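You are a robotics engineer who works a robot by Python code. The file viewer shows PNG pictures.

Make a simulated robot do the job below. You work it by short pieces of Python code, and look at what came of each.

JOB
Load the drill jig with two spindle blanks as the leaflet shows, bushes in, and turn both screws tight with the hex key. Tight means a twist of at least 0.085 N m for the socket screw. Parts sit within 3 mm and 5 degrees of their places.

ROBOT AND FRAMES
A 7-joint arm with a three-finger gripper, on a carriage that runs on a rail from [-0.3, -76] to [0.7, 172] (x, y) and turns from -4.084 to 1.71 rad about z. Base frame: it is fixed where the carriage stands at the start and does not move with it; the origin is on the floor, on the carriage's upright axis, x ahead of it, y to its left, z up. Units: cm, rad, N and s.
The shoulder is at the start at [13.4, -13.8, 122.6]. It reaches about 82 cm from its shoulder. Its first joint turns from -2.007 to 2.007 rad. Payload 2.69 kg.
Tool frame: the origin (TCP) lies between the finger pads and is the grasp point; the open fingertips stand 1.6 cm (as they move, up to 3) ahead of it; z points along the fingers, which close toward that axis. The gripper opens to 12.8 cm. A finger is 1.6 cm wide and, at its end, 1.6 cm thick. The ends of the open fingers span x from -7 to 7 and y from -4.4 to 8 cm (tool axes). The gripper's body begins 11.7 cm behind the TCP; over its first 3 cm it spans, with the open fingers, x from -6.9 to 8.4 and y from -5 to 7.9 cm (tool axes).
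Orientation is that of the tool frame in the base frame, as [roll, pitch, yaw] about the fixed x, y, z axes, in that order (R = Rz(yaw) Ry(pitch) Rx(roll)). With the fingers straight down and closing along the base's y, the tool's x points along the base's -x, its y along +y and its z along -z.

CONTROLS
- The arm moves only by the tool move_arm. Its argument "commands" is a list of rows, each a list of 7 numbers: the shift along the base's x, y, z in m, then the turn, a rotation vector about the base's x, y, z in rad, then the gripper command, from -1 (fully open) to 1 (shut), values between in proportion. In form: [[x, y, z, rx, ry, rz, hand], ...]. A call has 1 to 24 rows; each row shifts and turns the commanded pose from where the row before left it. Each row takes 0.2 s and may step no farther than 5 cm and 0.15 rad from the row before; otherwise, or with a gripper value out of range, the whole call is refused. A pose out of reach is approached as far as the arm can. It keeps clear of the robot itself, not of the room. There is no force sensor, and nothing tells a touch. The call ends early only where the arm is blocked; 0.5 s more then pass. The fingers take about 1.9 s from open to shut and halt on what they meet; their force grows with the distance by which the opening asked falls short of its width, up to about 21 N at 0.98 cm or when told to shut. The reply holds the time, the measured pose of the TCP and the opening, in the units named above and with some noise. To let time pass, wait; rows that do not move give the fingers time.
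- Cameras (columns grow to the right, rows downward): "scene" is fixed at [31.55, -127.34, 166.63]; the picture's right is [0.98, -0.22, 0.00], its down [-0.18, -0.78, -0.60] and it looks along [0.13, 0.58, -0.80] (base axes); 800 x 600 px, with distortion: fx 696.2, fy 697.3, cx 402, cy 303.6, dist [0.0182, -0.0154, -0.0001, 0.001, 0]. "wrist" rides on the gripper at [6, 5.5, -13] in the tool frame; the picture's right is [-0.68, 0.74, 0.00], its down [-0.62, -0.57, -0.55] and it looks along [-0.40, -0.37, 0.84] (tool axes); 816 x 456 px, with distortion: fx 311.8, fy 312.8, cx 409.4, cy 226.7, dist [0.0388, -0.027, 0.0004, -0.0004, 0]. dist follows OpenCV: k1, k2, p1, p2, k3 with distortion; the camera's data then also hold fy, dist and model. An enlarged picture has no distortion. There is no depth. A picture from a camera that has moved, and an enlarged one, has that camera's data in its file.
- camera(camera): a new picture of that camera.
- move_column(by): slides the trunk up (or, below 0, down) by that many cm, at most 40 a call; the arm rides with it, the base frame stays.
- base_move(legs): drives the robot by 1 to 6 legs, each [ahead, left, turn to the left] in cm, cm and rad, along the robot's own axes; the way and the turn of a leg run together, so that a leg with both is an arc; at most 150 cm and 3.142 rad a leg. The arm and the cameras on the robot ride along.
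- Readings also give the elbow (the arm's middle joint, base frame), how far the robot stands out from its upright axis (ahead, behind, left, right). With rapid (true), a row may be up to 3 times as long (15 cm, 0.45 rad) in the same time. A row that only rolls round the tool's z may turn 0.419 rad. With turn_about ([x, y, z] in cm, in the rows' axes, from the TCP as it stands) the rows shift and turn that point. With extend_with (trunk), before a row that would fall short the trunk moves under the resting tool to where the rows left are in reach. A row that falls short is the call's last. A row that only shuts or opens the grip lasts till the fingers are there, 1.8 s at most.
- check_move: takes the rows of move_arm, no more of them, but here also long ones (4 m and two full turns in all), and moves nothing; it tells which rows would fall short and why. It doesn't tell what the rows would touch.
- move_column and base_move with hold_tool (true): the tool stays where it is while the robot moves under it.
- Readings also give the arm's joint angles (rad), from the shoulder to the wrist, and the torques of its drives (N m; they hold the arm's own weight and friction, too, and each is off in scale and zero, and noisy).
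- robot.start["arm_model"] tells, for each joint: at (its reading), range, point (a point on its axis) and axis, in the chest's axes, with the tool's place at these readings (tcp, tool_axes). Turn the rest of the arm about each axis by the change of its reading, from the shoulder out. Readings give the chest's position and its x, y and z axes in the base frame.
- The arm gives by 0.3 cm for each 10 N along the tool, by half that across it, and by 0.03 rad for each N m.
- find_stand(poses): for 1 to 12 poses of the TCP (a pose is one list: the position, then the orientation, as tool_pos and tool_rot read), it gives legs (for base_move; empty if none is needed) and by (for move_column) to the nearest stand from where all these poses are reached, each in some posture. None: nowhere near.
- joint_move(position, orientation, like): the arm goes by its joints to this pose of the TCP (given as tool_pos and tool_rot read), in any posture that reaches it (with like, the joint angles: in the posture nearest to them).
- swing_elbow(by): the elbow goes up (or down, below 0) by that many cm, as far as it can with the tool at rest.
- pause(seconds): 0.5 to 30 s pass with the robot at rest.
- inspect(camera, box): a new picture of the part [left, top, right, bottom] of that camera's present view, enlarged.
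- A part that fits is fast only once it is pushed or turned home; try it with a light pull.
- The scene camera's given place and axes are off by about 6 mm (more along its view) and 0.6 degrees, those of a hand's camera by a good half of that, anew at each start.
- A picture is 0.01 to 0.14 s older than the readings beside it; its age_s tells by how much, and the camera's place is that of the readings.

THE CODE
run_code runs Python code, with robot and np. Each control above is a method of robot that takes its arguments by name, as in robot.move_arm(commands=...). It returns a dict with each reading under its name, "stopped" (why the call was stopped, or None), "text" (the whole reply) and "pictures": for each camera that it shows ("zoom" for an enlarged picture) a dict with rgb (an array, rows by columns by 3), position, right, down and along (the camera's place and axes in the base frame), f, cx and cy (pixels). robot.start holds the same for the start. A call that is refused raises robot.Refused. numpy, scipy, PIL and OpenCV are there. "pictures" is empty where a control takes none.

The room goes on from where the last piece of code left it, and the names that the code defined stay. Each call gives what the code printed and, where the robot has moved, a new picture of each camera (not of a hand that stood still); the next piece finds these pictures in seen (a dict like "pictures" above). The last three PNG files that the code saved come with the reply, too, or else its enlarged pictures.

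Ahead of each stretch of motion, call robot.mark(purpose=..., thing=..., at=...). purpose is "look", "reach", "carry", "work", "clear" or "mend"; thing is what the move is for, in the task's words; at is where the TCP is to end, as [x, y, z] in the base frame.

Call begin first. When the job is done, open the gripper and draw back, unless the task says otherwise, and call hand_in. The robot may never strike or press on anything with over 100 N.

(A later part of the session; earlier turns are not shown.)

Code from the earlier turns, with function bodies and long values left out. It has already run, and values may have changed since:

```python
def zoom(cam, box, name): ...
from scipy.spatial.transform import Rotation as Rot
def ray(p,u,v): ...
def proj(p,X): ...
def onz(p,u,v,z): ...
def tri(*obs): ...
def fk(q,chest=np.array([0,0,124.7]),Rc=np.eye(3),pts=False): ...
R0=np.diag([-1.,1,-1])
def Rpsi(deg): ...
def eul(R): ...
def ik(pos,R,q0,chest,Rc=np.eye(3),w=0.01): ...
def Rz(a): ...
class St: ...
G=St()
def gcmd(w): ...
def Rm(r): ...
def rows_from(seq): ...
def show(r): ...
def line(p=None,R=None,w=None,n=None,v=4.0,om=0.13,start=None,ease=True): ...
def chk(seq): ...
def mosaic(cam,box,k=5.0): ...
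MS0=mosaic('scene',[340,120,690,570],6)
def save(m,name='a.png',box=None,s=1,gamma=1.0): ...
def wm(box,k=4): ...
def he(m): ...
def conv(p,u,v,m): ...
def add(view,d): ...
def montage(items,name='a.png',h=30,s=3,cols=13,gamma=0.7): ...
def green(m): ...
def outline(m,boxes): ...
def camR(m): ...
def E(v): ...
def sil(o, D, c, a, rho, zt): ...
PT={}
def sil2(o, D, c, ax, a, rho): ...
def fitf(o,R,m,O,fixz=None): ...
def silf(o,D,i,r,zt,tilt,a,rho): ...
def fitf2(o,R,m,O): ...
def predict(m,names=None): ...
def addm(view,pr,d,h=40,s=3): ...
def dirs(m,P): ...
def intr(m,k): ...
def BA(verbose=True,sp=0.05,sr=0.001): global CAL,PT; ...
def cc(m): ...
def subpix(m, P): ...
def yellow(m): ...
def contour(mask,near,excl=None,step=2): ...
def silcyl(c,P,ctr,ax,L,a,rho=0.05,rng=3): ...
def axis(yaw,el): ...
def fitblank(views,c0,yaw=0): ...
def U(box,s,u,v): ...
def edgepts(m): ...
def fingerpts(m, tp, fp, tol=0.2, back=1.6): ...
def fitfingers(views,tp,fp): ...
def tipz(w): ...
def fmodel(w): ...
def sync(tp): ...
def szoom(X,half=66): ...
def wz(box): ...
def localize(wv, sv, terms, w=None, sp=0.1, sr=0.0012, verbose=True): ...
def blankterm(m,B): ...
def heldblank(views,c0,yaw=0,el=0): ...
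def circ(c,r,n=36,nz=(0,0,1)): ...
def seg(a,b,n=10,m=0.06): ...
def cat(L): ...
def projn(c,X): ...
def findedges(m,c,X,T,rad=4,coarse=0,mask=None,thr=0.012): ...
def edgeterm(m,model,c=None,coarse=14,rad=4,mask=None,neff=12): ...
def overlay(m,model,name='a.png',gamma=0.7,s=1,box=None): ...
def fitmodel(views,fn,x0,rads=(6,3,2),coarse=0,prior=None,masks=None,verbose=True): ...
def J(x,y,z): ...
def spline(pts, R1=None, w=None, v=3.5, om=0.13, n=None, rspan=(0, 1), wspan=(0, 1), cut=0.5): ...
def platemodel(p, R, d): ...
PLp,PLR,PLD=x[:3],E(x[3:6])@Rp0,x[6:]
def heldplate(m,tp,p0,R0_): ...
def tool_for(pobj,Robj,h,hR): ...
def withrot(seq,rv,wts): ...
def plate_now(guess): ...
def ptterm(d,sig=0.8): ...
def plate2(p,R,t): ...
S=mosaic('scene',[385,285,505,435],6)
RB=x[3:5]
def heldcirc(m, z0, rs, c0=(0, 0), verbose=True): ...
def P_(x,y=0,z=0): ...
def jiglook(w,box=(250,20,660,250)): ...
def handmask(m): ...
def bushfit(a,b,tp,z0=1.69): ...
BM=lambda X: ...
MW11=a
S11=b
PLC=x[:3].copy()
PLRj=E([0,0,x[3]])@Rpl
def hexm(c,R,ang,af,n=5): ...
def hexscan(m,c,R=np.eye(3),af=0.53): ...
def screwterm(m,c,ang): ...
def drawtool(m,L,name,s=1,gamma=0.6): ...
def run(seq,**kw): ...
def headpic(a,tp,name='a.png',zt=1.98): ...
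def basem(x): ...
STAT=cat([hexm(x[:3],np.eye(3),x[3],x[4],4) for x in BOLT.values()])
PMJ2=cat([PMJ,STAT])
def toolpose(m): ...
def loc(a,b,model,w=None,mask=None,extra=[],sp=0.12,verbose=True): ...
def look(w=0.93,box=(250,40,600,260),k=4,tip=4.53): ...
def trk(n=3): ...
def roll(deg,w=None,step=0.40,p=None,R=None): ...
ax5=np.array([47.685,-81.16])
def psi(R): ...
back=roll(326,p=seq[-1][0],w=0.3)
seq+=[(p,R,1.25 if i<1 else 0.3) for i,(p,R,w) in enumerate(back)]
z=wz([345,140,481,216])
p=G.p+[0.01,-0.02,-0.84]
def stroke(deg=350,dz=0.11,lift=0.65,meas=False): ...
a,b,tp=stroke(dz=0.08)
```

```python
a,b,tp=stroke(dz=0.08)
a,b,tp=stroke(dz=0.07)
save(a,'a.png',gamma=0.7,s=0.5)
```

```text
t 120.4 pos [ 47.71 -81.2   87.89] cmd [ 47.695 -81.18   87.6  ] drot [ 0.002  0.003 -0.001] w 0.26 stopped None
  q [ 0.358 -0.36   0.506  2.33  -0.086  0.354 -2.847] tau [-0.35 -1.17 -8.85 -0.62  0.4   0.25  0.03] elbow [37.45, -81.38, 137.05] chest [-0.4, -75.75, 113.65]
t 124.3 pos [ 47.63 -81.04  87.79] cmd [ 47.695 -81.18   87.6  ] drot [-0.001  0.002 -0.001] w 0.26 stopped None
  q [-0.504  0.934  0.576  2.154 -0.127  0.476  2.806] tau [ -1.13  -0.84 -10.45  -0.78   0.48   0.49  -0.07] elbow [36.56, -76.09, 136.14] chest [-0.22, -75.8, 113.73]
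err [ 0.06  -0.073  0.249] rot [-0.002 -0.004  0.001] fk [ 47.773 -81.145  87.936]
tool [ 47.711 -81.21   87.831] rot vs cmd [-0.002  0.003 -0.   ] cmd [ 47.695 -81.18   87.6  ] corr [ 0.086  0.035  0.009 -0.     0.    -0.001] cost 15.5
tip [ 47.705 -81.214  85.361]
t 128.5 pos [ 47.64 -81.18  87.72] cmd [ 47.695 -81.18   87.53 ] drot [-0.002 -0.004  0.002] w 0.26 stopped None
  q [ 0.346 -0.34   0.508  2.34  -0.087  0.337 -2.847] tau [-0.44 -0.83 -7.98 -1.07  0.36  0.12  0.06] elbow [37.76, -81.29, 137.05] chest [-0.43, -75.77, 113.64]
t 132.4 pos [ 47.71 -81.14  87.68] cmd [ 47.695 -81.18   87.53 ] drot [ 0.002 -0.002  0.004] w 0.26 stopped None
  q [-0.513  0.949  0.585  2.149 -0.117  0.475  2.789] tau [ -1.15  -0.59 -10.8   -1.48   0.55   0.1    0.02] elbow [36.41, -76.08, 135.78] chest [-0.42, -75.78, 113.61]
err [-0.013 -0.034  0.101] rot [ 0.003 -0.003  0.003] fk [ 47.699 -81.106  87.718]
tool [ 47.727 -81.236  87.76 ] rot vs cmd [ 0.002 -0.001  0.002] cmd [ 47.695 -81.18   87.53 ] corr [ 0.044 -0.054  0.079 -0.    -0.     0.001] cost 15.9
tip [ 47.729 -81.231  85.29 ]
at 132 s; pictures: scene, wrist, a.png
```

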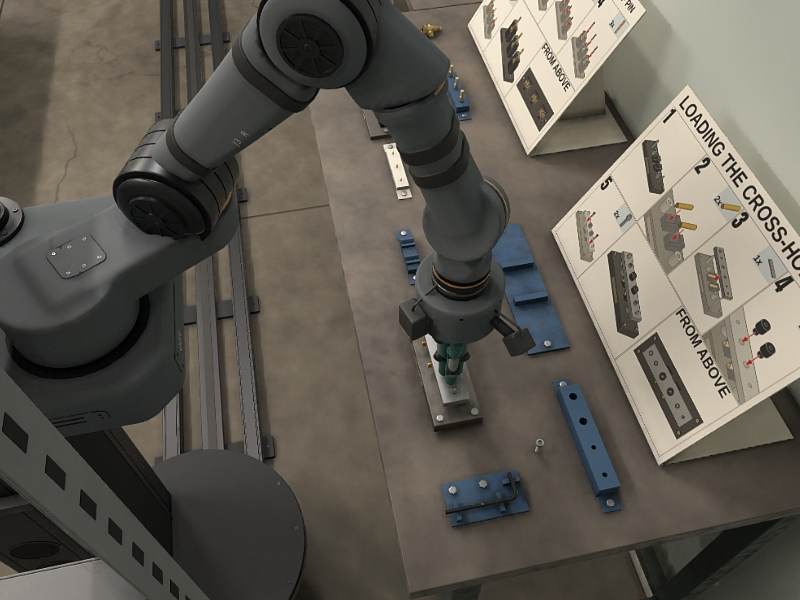

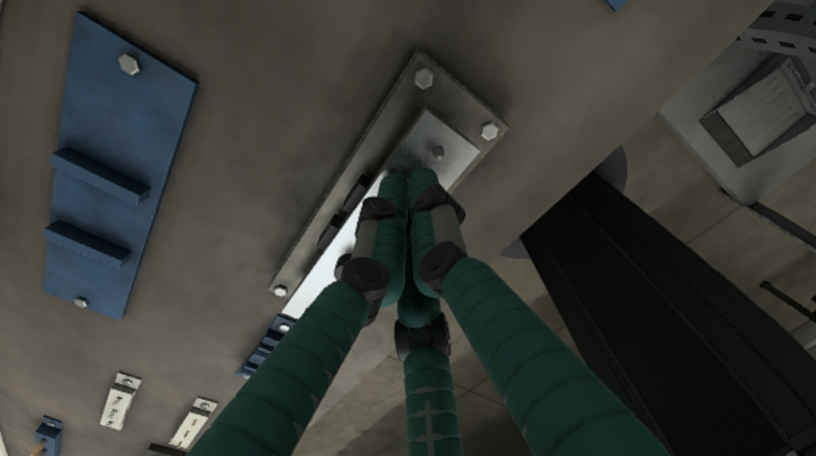

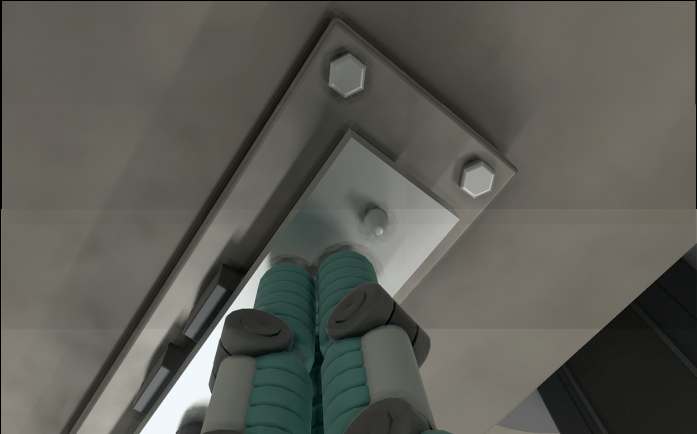

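```python
up=G.p+[0,0,1.15]
seq=line(up,n=2);seq+=roll(192,p=up,w=2.0);r=run(seq)
a,b,tp=look(w=2.0);z=wz([345,120,481,196]);z['fit']=a['fit']
def headfit(views,c0,name=None):
    c0=np.array(c0,float)
    # outer top rim and chamfer ring of the socket
    x=fitmodel(views,lambda x:circ(x[:3],x[3]),np.r_[c0,0.315],rads=(4,3,2),prior=[1,1,1,0.02],coarse=5)
    ang=hexscan(views[0],x[:3]-[0,0,0.05]);y=fitmodel(views,lambda y:hexm(y[:3],np.eye(3),y[3],y[4]),np.r_[x[:3]-[0,0,0.05],ang,0.53],rads=(3,2,2));print('hex corner azimuth',np.degrees(y[3])%60)
    return x,y
x,y=headfit([z,b],[47.69,-81.17,85.27])
def crop(m,X,model,name,h=50,s=7):
    uv=proj(cc(m),X).astype(int);overlay(m,model,name,s=s,box=(max(0,uv[0]-h),max(0,uv[1]-h),uv[0]+h,uv[1]+h),gamma=0.6)
M=lambda x,y:cat([circ(x[:3],x[3]),hexm(y[:3],np.eye(3),y[3],y[4]),circ(x[:3]-[0,0,0.6],0.5)])
crop(z,x[:3],M(x,y),'a.png',h=100,s=4);crop(b,x[:3],M(x,y),'b.png')
```

```text
t 135.1 pos [ 47.73 -81.22  88.61] cmd [ 47.695 -81.18   88.68 ] drot [-0.002 -0.005  0.008] w 1.98 stopped None
  q [-0.051  0.281  0.469  2.351 -0.096  0.365 -0.325] tau [  0.    -1.18 -10.76  -1.65   0.36   0.15   0.02] elbow [37.22, -78.5, 137.77] chest [-0.21, -75.62, 113.6]
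tool [ 47.653 -81.12   88.729] rot vs cmd [-0.002 -0.004  0.007] cmd [ 47.695 -81.18   88.68 ] corr [ 0.058 -0.049  0.054  0.001  0.001 -0.001] cost 16.7
tip [ 47.672 -81.127  84.199]
fit [ 47.664 -81.188  85.333   0.311] med 0.25 [30, 34]
fit [ 47.674 -81.179  85.232   0.459   0.517] med 0.18 [29, 30]
hex corner azimuth 26.31281819043974
at 135 s; pictures: scene, wrist, a.png, b.png
```

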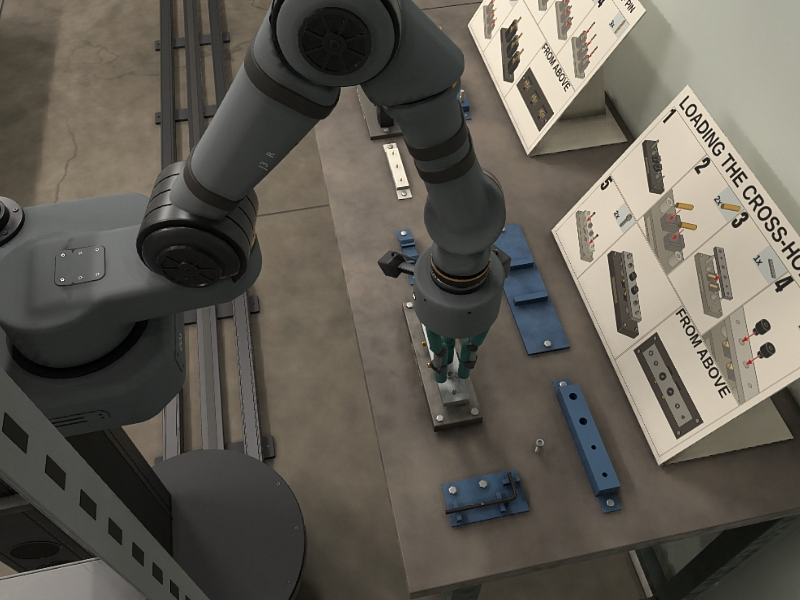

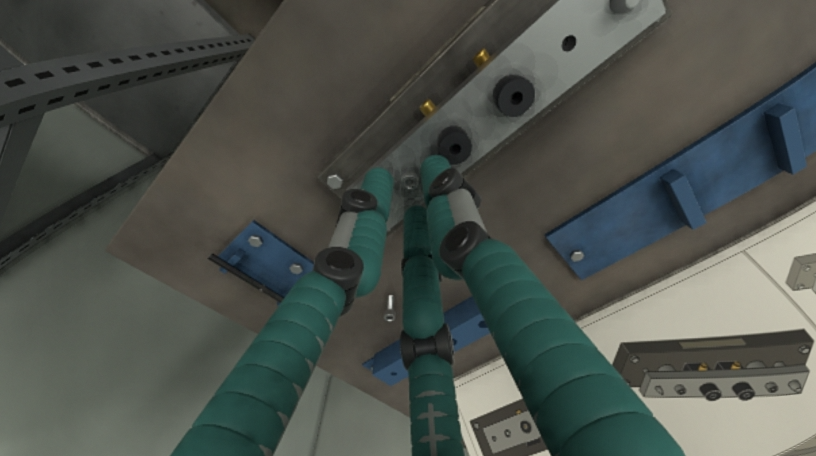

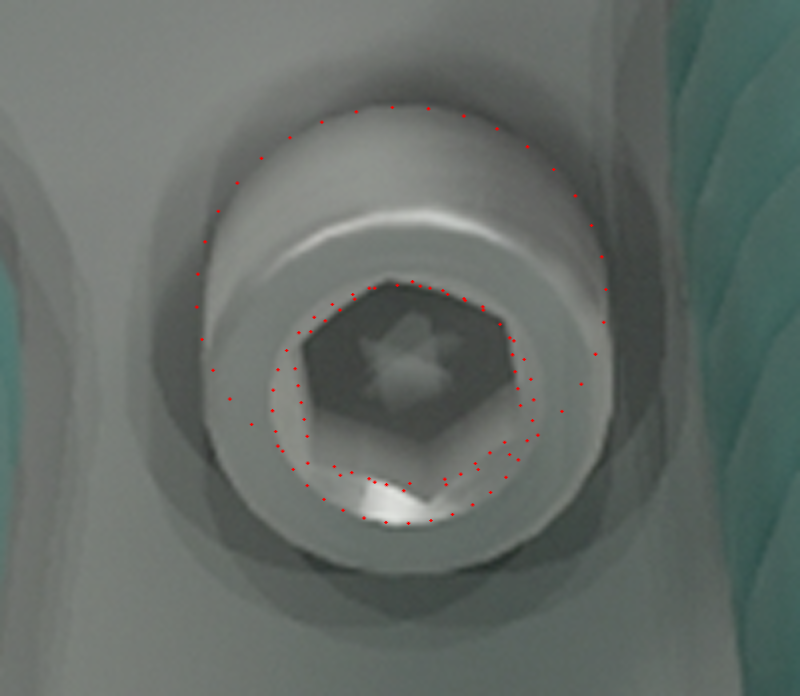

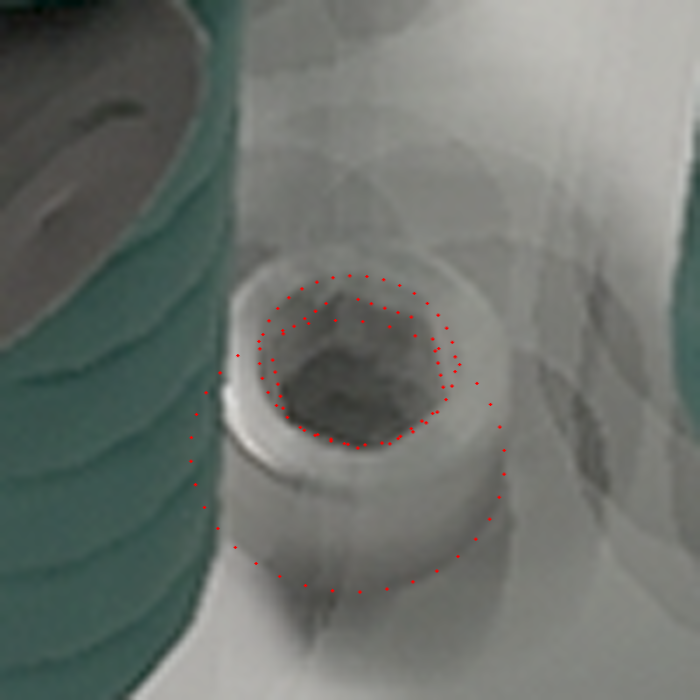

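```python
H5=[(x.copy(),y.copy())]
p1=np.array([47.695,-81.18,87.50])
seq=roll(158,w=0.3);seq+=line(p1,n=3,start=seq[-1]);r=run(seq);trk(1);a,b,tp=look(w=0.27,tip=2.47)
r=run(roll(-350));trk(1);a,b,tp=look(w=0.27,tip=2.47)
up=G.p+[0,0,1.18]
seq=line(up,n=2);seq+=roll(192,p=up,w=2.0);r=run(seq)
a,b,tp=look(w=2.0);z=wz([345,120,481,196]);z['fit']=a['fit']
x,y=headfit([z,b],[47.67,-81.18,85.25]);H5.append((x,y))
crop(z,x[:3],M(x,y),'a.png',h=100,s=4);crop(b,x[:3],M(x,y),'b.png')
```

```text
t 137.5 pos [ 47.77 -81.1   87.72] cmd [ 47.695 -81.18   87.5  ] drot [-0.002 -0.001 -0.001] w 0.28 stopped None
  q [ 0.38  -0.398  0.515  2.328 -0.094  0.346 -2.82 ] tau [-0.29 -1.03 -9.31 -0.61  0.4   0.24  0.05] elbow [37.71, -81.1, 137.02] chest [-0.26, -75.64, 113.79]
err [ 0.007 -0.002  0.154] rot [-0.002 -0.004  0.001] fk [ 47.72  -81.075  87.741]
tool [ 47.707 -81.181  87.788] rot vs cmd [-0.    -0.003 -0.   ] cmd [ 47.695 -81.18   87.5  ] corr [ 0.009  0.05   0.017  0.001  0.    -0.   ] cost 14.1
tip [ 47.715 -81.182  85.318]
t 141.3 pos [ 47.73 -81.12  87.69] cmd [ 47.695 -81.18   87.5  ] drot [ 0.002 -0.002 -0.004] w 0.25 stopped None
  q [-0.525  0.965  0.581  2.145 -0.115  0.478  2.787] tau [ -0.66  -0.82 -10.49  -1.13   0.32   0.49   0.01] elbow [36.45, -75.9, 135.53] chest [-0.28, -75.74, 113.52]
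err [ 0.056 -0.05   0.306] rot [ 0.002 -0.008 -0.002] fk [ 47.769 -81.122  87.893]
tool [ 47.682 -81.182  87.739] rot vs cmd [ 0.003 -0.004 -0.004] cmd [ 47.695 -81.18   87.5  ] corr [ 0.053  0.08   0.049  0.    -0.     0.001] cost 15.8
tip [ 47.692 -81.175  85.269]
t 144.1 pos [ 47.66 -81.15  88.7 ] cmd [ 47.695 -81.18   88.68 ] drot [0.001 0.    0.009] w 1.96 stopped None
  q [-0.059  0.295  0.466  2.344 -0.096  0.382 -0.342] tau [  0.03  -0.55 -10.46  -1.98   0.44   0.34  -0.01] elbow [36.87, -78.63, 137.59] chest [-0.24, -75.72, 113.52]
tool [ 47.563 -81.11   88.758] rot vs cmd [0.    0.001 0.009] cmd [ 47.695 -81.18   88.68 ] corr [ 0.031 -0.041  0.026  0.     0.001  0.002] cost 17.1
tip [ 47.56  -81.109  84.228]
fit [ 47.68  -81.182  85.284   0.311] med 0.29 [34, 36]
fit [ 47.679 -81.175  85.189   0.476   0.514] med 0.19 [29, 30]
hex corner azimuth 27.28922610019826
at 144 s; pictures: scene, wrist, a.png, b.png
```

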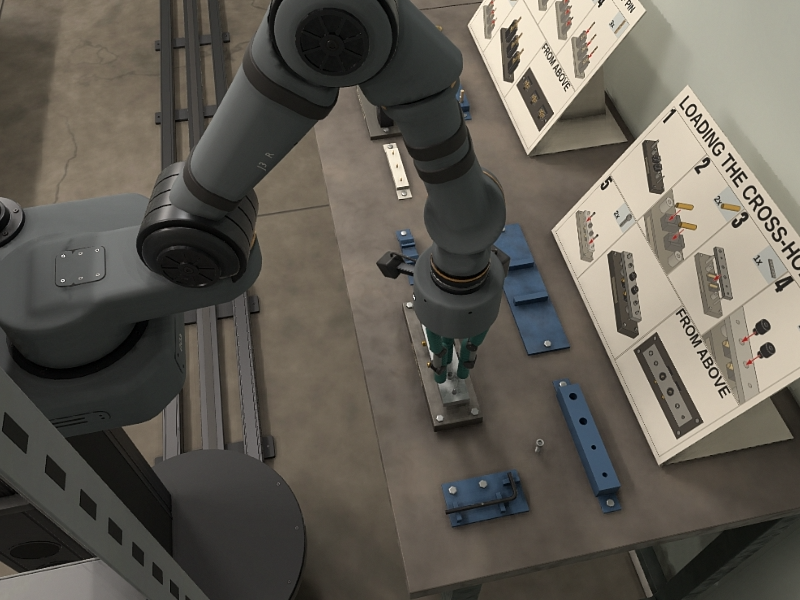

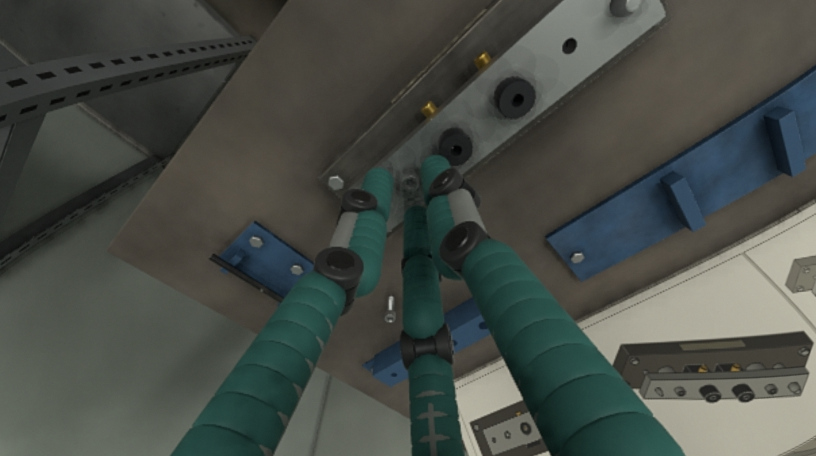

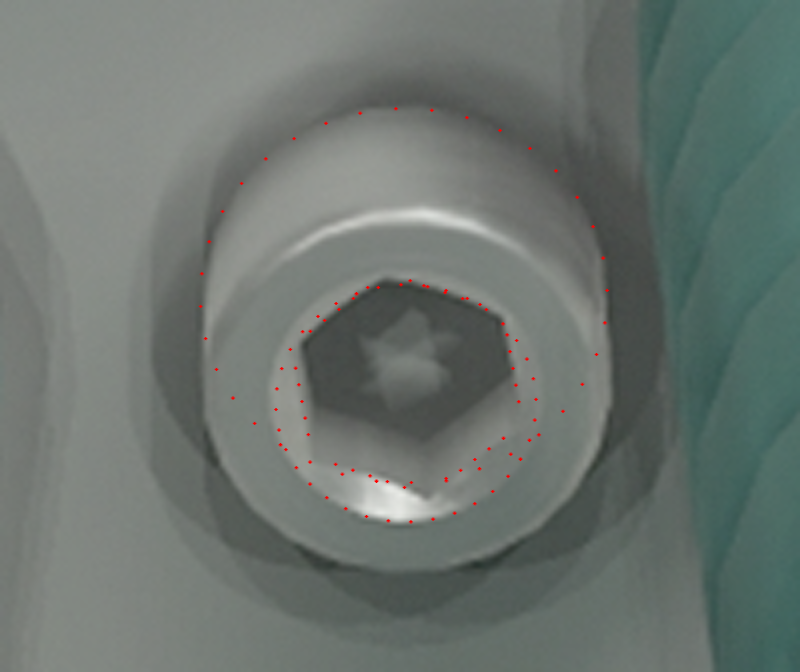

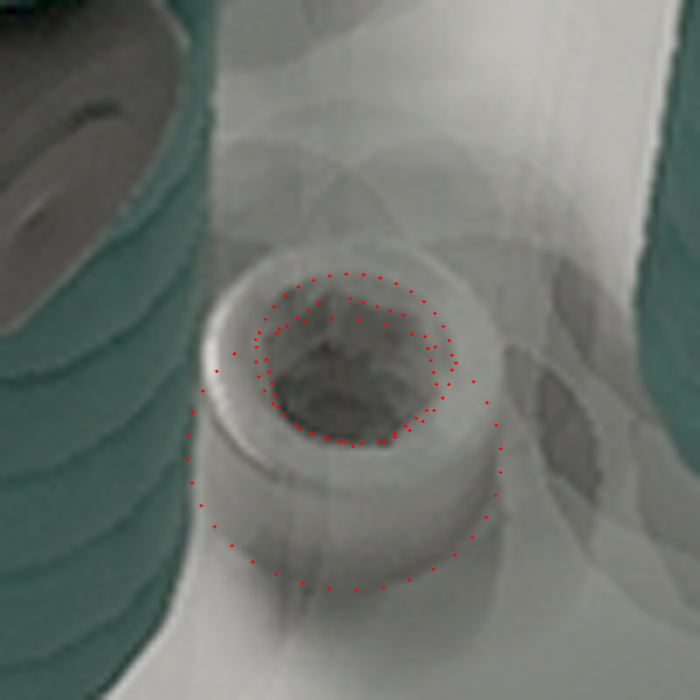

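```python
cb=cc(b);print([proj(cb,h[0][:3]) for h in H5],[proj(cb,h[1][:3]) for h in H5])
xp=fitmodel([a,b],lambda x:platemodel(x[:3],E([0,0,x[3]])@PLRj,PLD),np.r_[PLC,0],rads=(3,2,2),masks=[handmask(a),handmask(b)])
for k,xx in (('near bush',1.8),('far bush',-1.8)): fitmodel([a,b],BM,P_(xx,0,1.2),rads=(4,3,2),masks=[handmask(a),handmask(b)])
# the same ring fit on the screws as they stood on the table
for k,vs in (('s1',[MW11,MS0]),('s2',[MW11,MS0])): fitmodel(vs,lambda x:circ(x[:3],x[3]),np.r_[PT[k],0.315],rads=(3,2,2),prior=[1,1,1,0.02])
# hole centre in the scene before the screw went in
for m in (S,S11):
    xh=fitmodel([m],lambda x:circ(np.r_[x[:2],PLC[2]],x[2]),np.r_[P_(5)[:2],0.328],rads=(3,2,2))
xo=fitmodel([b],lambda x:cat([circ(np.r_[x[0],xh[1],x[1]-0.04],0.49),circ(np.r_[x[0],xh[1],x[1]],0.315)]),[47.68,85.25],rads=(2,2,1.5))
save(b,'a.png',gamma=0.8)
```

```text
[array([442.563, 316.961]), array([443.083, 317.728])] [array([442.633, 318.865]), array([442.718, 319.668])]
fit [ 47.682 -76.153  84.609   0.   ] med 0.25 [108, 75]
fit [ 47.675 -77.974  85.784] med 0.04 [55, 0]
fit [ 47.681 -74.343  85.809] med 0.2 [69, 0]
fit [ 51.275 -87.142  82.563   0.289] med 0.34 [36, 36]
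fit [ 56.984 -92.146  82.808   0.286] med 0.47 [33, 36]
fit [ 47.662 -81.114   0.332] med 0.01 [36]
fit [ 47.665 -81.11    0.332] med 0.01 [36]
fit [47.684 85.174] med 0.29 [58]
at 144 s; pictures: a.png
```

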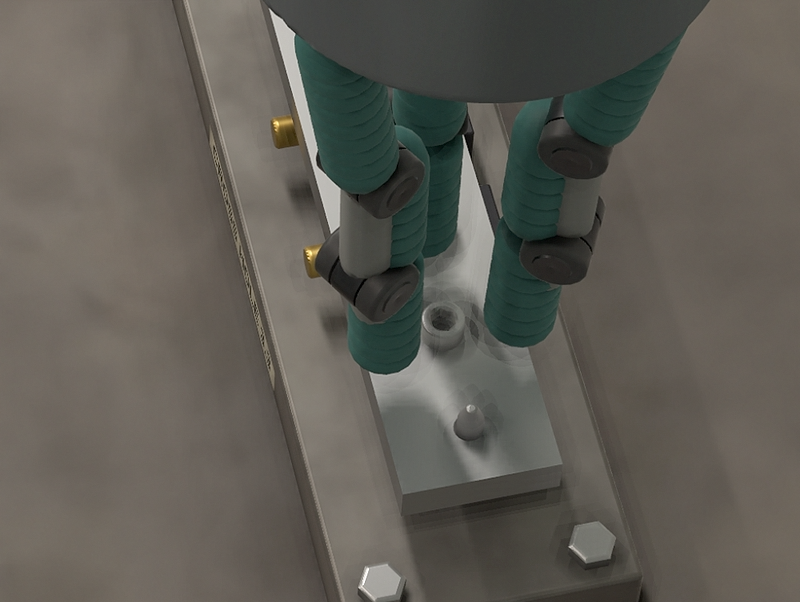

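```python
SC2=np.array([57.04,-92.13,82.71]);Rs=Rpsi(110)
robot.mark(purpose='reach',thing='socket screw',at=[57.04,-92.13,84.7])
G.p=np.array([47.65,-81.14,88.73])
seq=spline([G.p+[0.3,-0.3,1.8],SC2*[1,1,0]+[0,0,89.6],SC2+[0,0,4.0]],w=2.0,n=15)
seq=withrot(seq,Rot.from_matrix(Rs@G.R.T).as_rotvec(),np.r_[0.6,np.ones(13),0.5]);seq+=line(SC2+[0,0,3.2],start=seq[-1],n=2)
r=run(seq)
def ringmodel(c): return cat([circ(c-[0,0,0.04],0.49,24),circ(c,0.315,24)])
a=wm([250,40,600,260],4);b=szoom(SC2+[0,0,1])
tp=loc(a,b,cat([ringmodel(SC2),STAT]));print('screw in tool',tp[1].T@(SC2-tp[0]));overlay(a,cat([ringmodel(SC2),STAT]),'a.png')
```

```text
max step 0.13616043809884834
t 148.0 pos [ 57.06 -92.15  85.84] cmd [ 57.04 -92.13  85.91] drot [-0.002 -0.001 -0.   ] w 1.96 stopped None
  q [ 0.4   -0.127  0.777  1.792 -0.171  0.663 -2.363] tau [ -0.45  -0.98 -14.93  -2.4    0.33   0.19   0.05] elbow [41.96, -87.7, 131.49] chest [-0.23, -75.74, 113.52]
tool [ 57.04  -92.213  85.945] rot vs cmd [-0.    -0.001 -0.002] cmd [ 57.04 -92.13  85.91] corr [ 0.015 -0.036  0.054  0.     0.    -0.003] cost 16.2
screw in tool [-0.08  -0.024  3.235]
at 148 s; pictures: scene, wrist, a.png
```

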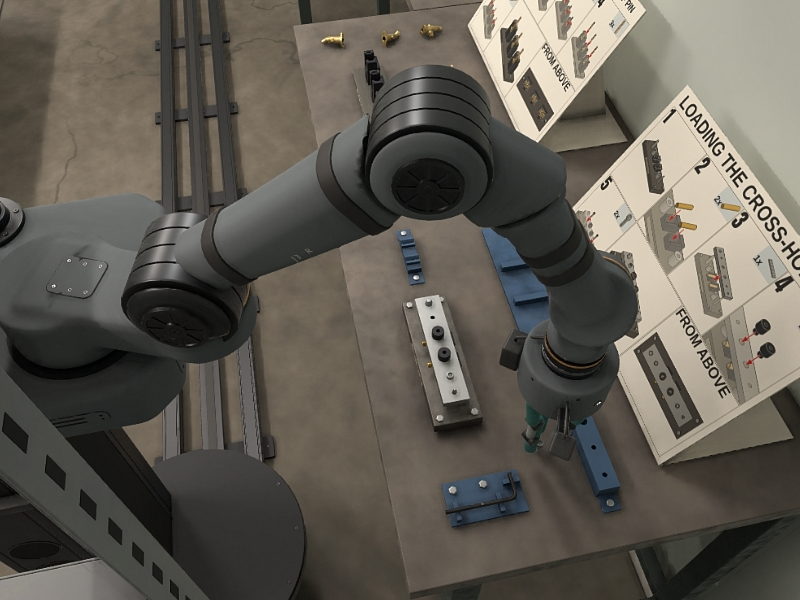

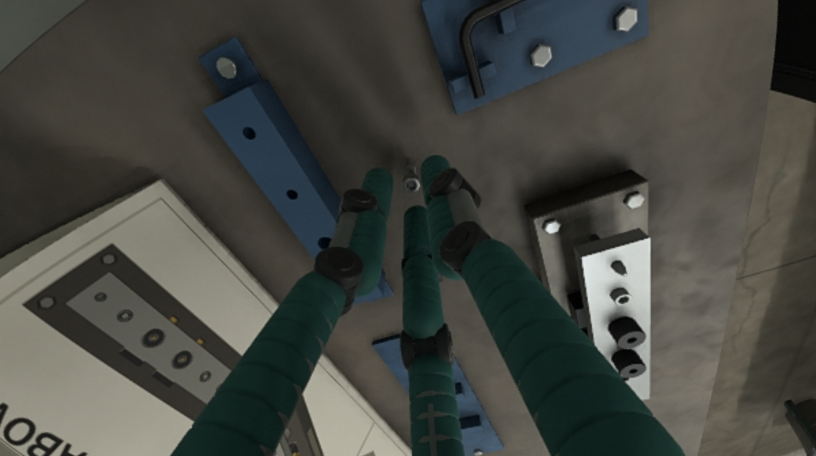

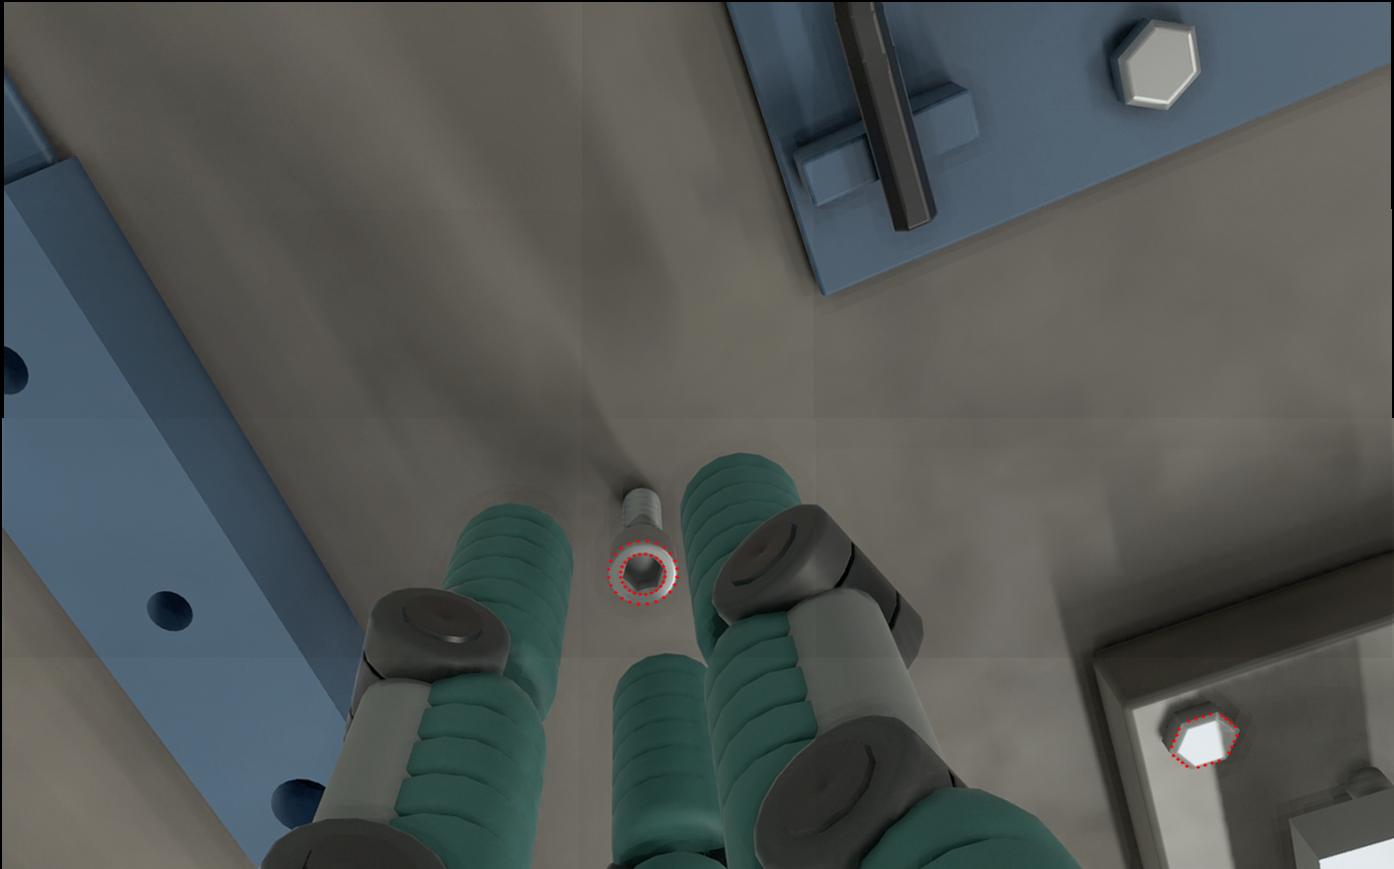

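```python
MW12=a;KW12=mosaic('wrist',[420,0,680,130],4);KW12['fit']=a['fit']
z=wz([560,250,696,326]);z['fit']=a['fit'];save(z,'a.png',gamma=0.8,s=1.5);Z12=z
G.p=tp[0].copy();g=SC2*[1,1,0]+[0,0,84.72]
t1=np.r_[g[:2],85.6]
r=run([(t1,G.R,2.0)]+line(g,n=2,start=(t1,G.R,2.0))+[(g,G.R,2.0)])
a=wm([250,40,600,260],4);tp=loc(a,None,cat([ringmodel(SC2),STAT]));print('screw in tool',tp[1].T@(SC2-tp[0]))
```

```text
t 148.9 pos [ 57.04 -91.93  84.68] cmd [ 57.04 -92.13  84.72] drot [-0.002 -0.001 -0.   ] w 1.96 stopped None
  q [ 0.398 -0.127  0.81   1.792 -0.161  0.623 -2.349] tau [ -0.46  -0.9  -15.56  -2.45   0.35   0.29   0.03] elbow [42.76, -88.19, 130.6] chest [-0.24, -75.75, 113.56]
tool [ 57.04  -92.107  84.714] rot vs cmd [ 0.    -0.004 -0.003] cmd [ 57.04 -92.13  84.72] corr [-0.107  0.095  0.132  0.     0.    -0.004] cost 20.5
screw in tool [0.019 0.015 2.004]
at 149 s; pictures: scene, wrist, a.png
```

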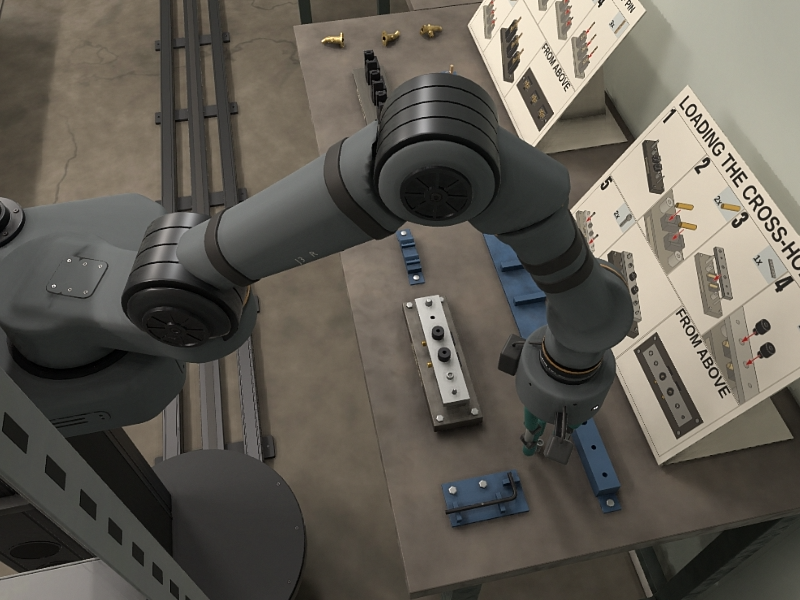

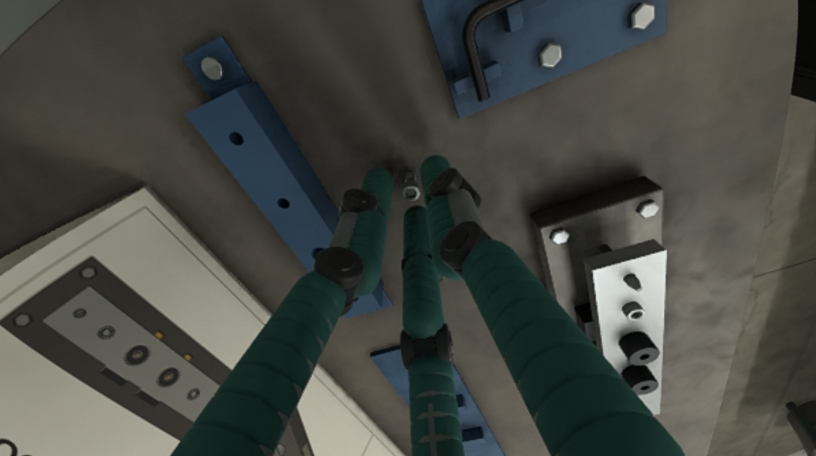

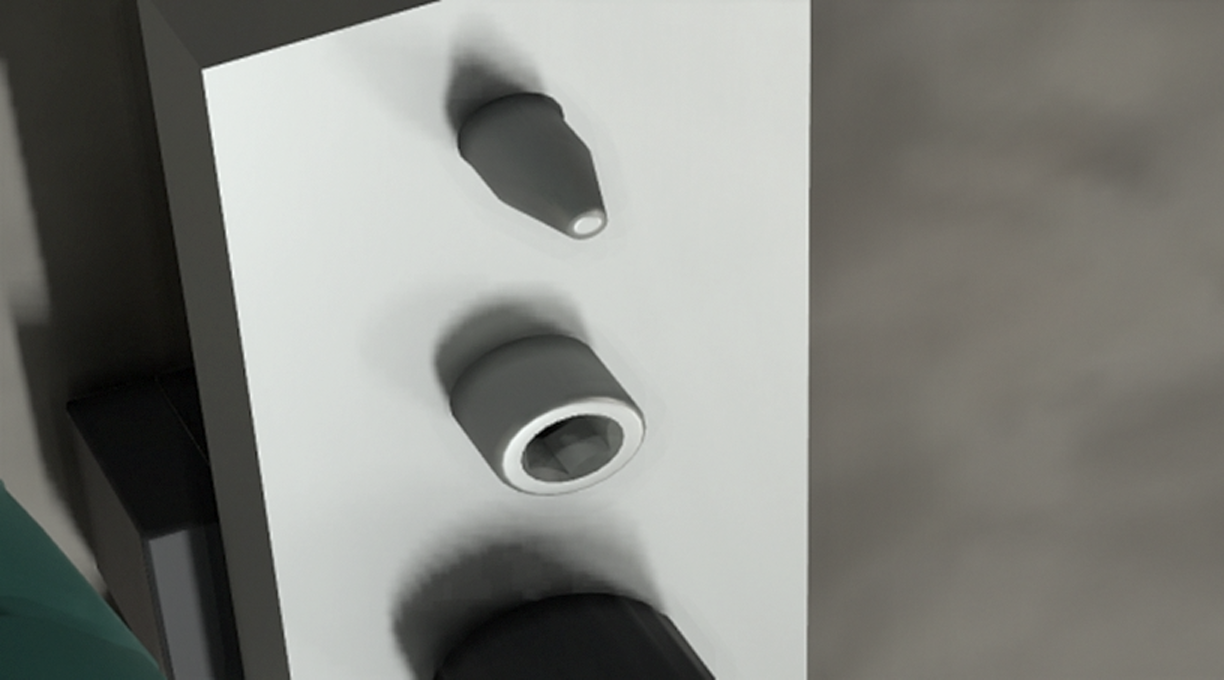

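```python
g=G.p.copy()
r=run([(g,G.R,1.5),(g,G.R,1.1),(g,G.R,0.45),(g,G.R,0.45)]);assert 0.85<r['grip_width']<1.15
robot.mark(purpose='carry',thing='socket screw',at=[47.72,-71.16,87.7])
Rs2=Rpsi(165);h=np.array([47.72,-71.16,89.5])
seq=spline([G.p+[0,0,7.6],h+[0,0,2.7],h+[0,0,0.6]],n=13)
seq=withrot(seq,Rot.from_matrix(Rs2@G.R.T).as_rotvec(),np.r_[0,0.5,np.ones(9),0.6,0]);seq+=line(h,start=seq[-1],n=2);print(np.array([s[0] for s in seq]))
r=run(seq)
a,b,tp=look(tip=4.6,box=(250,60,600,280))
uv=proj(cc(a),P_(-5)).astype(int);bb=(uv[0]-70,uv[1]-60,uv[0]+70,uv[1]+150)
overlay(a,cat([circ(P_(-5),0.328),circ(tp[0]+tp[1]@[0,0,4.5],0.3),circ(tp[0]+tp[1]@[0,0,2.03],0.5)]),'a.png',s=5,box=bb,gamma=0.6);overlay(a,PMJ2,'b.png')
```

```text
t 150.3 pos [ 57.04 -91.93  84.69] cmd [ 57.04 -92.13  84.72] drot [-0.002 -0.001 -0.   ] w 0.95 stopped None
  q [ 0.398 -0.127  0.81   1.792 -0.161  0.623 -2.349] tau [ -0.33  -0.59 -15.07  -2.57   0.31   0.17  -0.01] elbow [42.76, -88.19, 130.6] chest [-0.25, -75.75, 113.56]
max step 0.09504268203929533
[[ 57.04  -92.13   86.366]
 [ 57.007 -92.056  88.161]
 [ 56.761 -91.502  90.126]
 [ 56.059 -89.923  91.726]
 [ 54.994 -87.526  92.28 ]
 [ 53.807 -84.857  92.278]
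 [ 52.589 -82.115  92.263]
 [ 51.402 -79.445  92.247]
 [ 50.304 -76.974  92.233]
 [ 49.331 -74.785  92.221]
 [ 48.491 -72.894  92.21 ]
 [ 47.824 -71.394  91.696]
 [ 47.72  -71.16   90.1  ]
 [ 47.72  -71.16   89.8  ]
 [ 47.72  -71.16   89.5  ]]
t 153.9 pos [ 47.68 -71.04  89.52] cmd [ 47.72 -71.16  89.5 ] drot [-0.001  0.     0.005] w 0.95 stopped None
  q [ 0.216 -0.51   0.456  2.302 -0.113  0.445 -2.704] tau [ -0.63  -1.38 -10.84  -1.72   0.28   0.12   0.06] elbow [36.33, -74.48, 137.92] chest [-0.25, -75.75, 113.56]
tool [ 47.725 -71.13   89.536] rot vs cmd [ 0.    -0.001  0.005] cmd [ 47.72 -71.16  89.5 ] corr [ 0.119  0.064 -0.057 -0.    -0.001 -0.001] cost 16.9
tip [ 47.731 -71.129  84.936]
at 154 s; pictures: scene, wrist, a.png, b.png
```

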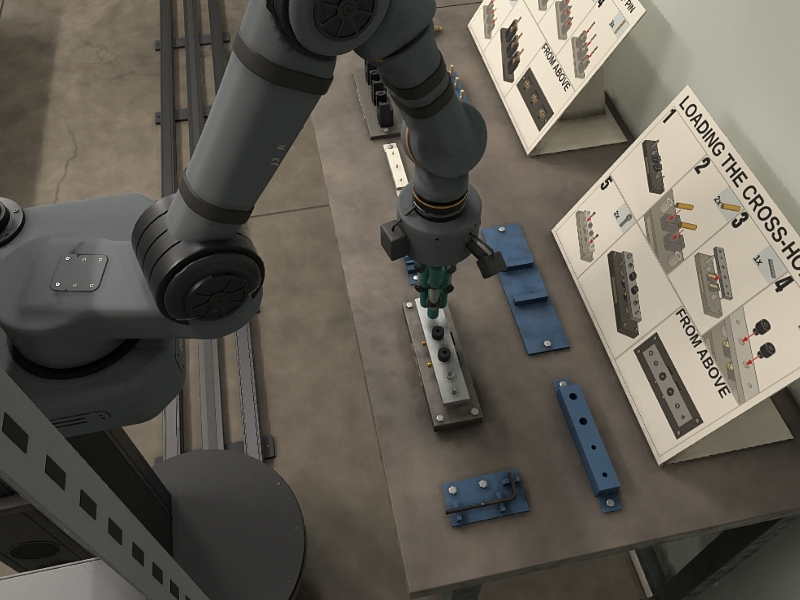

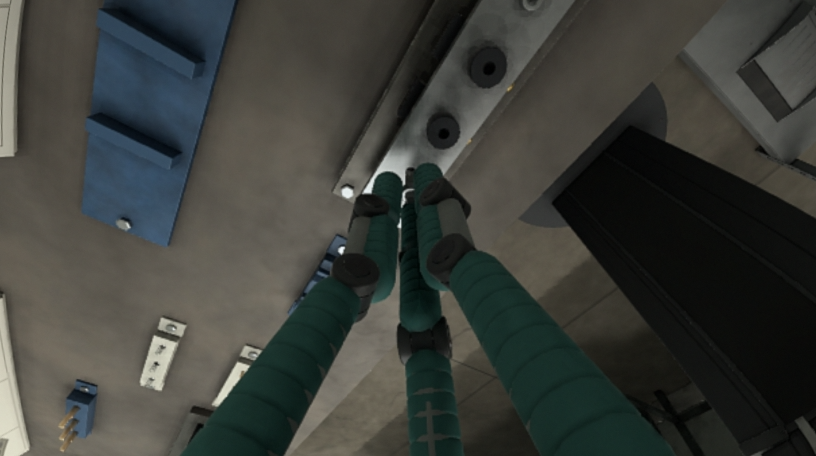

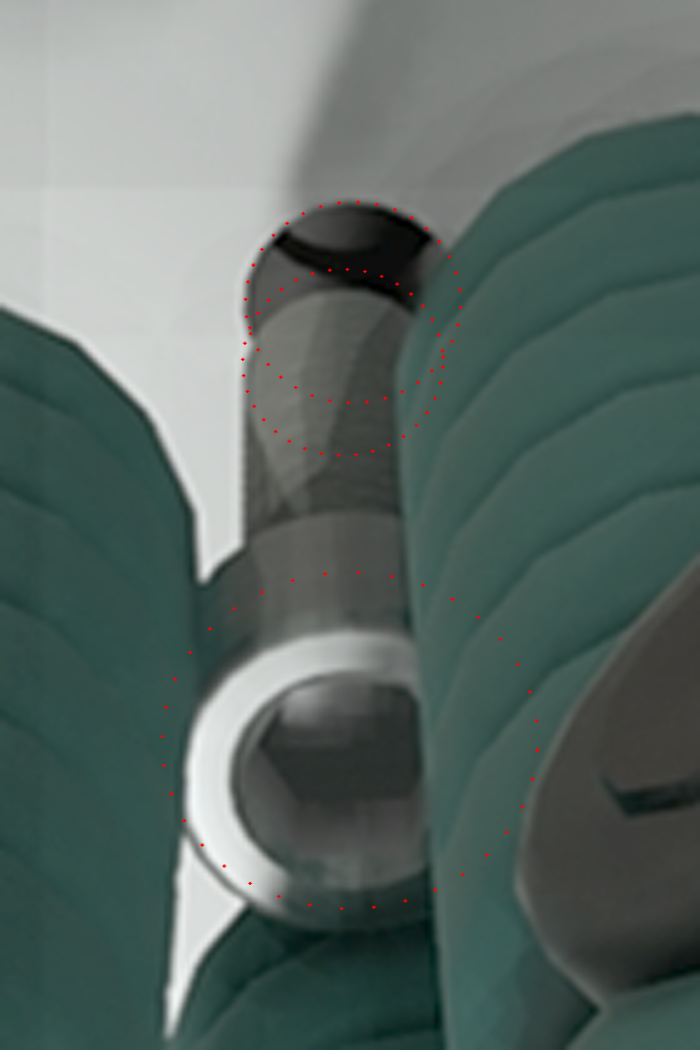

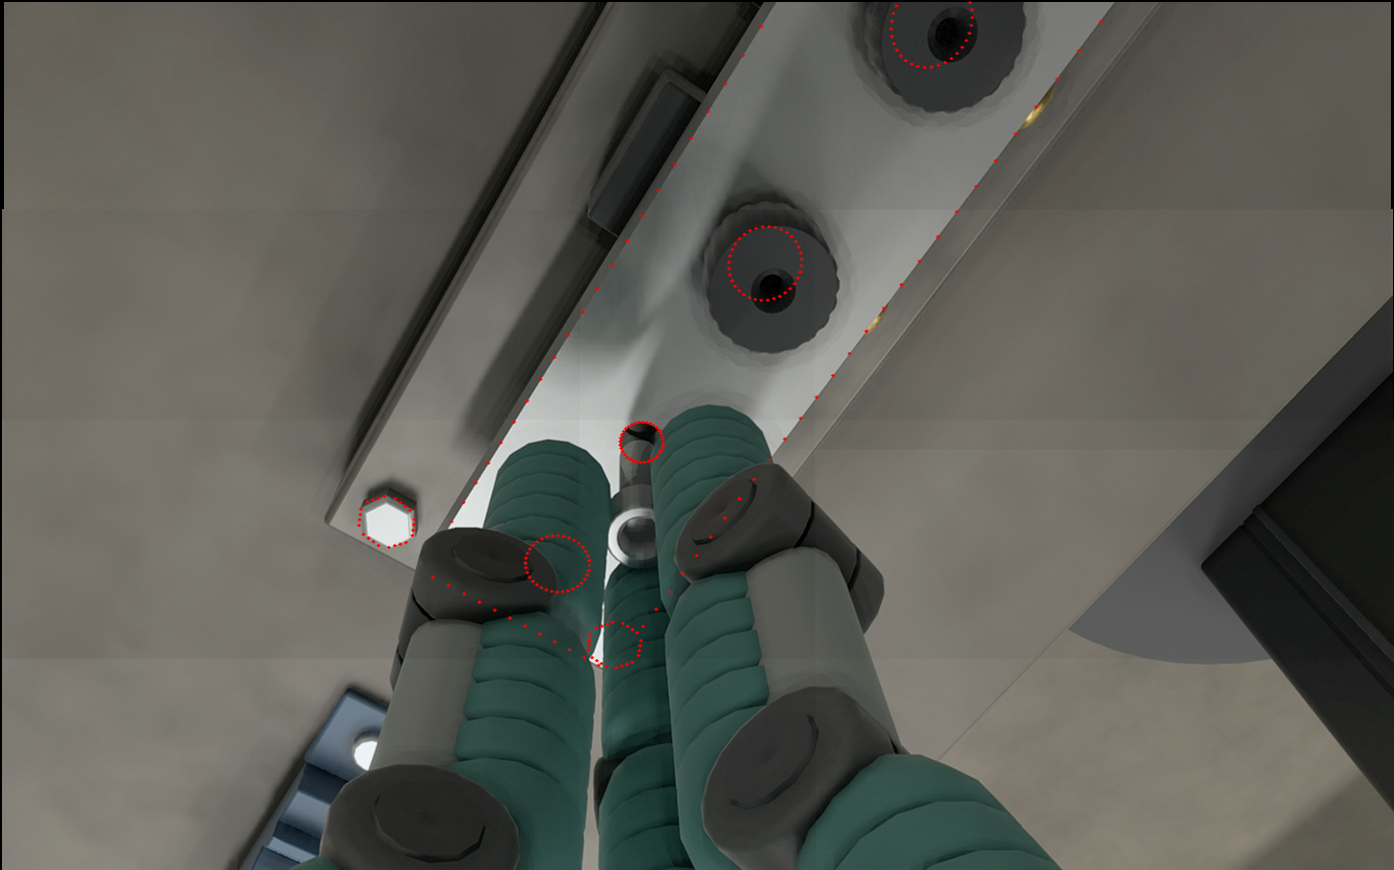

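```python
hl,hw=PLD[:2]
PMJ2=cat([seg(P_(-hl,-hw),P_(hl,-hw),40),seg(P_(-hl,hw),P_(hl,hw),40),seg(P_(-hl,-hw),P_(-hl,hw),14),seg(P_(hl,-hw),P_(hl,hw),14),STAT]+[circ(P_(xx,0,1.2),r_,24) for xx in(-1.8,1.8) for r_ in RB])
G.p=tp[0].copy();t1=G.p+[-0.012,-0.025,-0.25];t2=t1+[0,0,-0.75]
r=run([(t1,G.R,G.w)]+line(t2,n=4,start=(t1,G.R,G.w)));trk(2)
a,b,tp=look(tip=4.5,box=(250,60,600,280));headpic(a,tp,zt=1.93)
if tp[0][2]<88.68:
    G.p=tp[0].copy();t2=np.r_[G.p[:2],87.45]
    r=run(line(t2,n=5)+[(t2,G.R,G.w)]);trk(1)
    a,b,tp=look(tip=4.5,box=(250,60,600,280));headpic(a,tp,'b.png',zt=1.93)
```

```text
t 155.2 pos [ 47.62 -70.98  88.42] cmd [ 47.713 -71.155  88.536] drot [-0.     0.002  0.002] w 0.95 stopped None
  q [ 0.218 -0.511  0.492  2.304 -0.099  0.403 -2.693] tau [ -0.06  -1.18 -11.14  -1.22   0.38   0.12   0.07] elbow [37.01, -74.2, 137.16] chest [-0.23, -75.75, 113.56]
err [-0.14  -0.006  0.156] rot [-0.    -0.004  0.007] fk [ 47.643 -71.016  89.658]
err [-0.106 -0.001  0.131] rot [ 0.    -0.001  0.003] fk [ 47.665 -71.035  88.634]
tool [ 47.714 -71.107  88.436] rot vs cmd [-0.001  0.003  0.003] cmd [ 47.713 -71.155  88.536] corr [ 0.043 -0.184  0.042 -0.001  0.001 -0.   ] cost 28.6
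tip [ 47.699 -71.11   83.936]
t 156.5 pos [ 47.8  -71.23  87.65] cmd [ 47.714 -71.107  87.45 ] drot [-0.     0.002  0.001] w 0.95 stopped None
  q [ 0.22  -0.511  0.524  2.304 -0.091  0.365 -2.686] tau [ -0.78  -1.1  -10.33  -1.7    0.32   0.16   0.07] elbow [37.47, -74.37, 136.8] chest [-0.29, -75.76, 113.56]
err [ 0.004 -0.073  0.225] rot [ 0.    -0.002  0.005] fk [ 47.775 -71.107  87.741]
tool [ 47.757 -71.211  87.561] rot vs cmd [0.002 0.003 0.001] cmd [ 47.714 -71.107  87.45 ] corr [ 0.035 -0.024  0.     0.     0.001  0.001] cost 22.8
tip [ 47.744 -71.201  83.061]
at 157 s; pictures: scene, wrist, a.png, b.png
```

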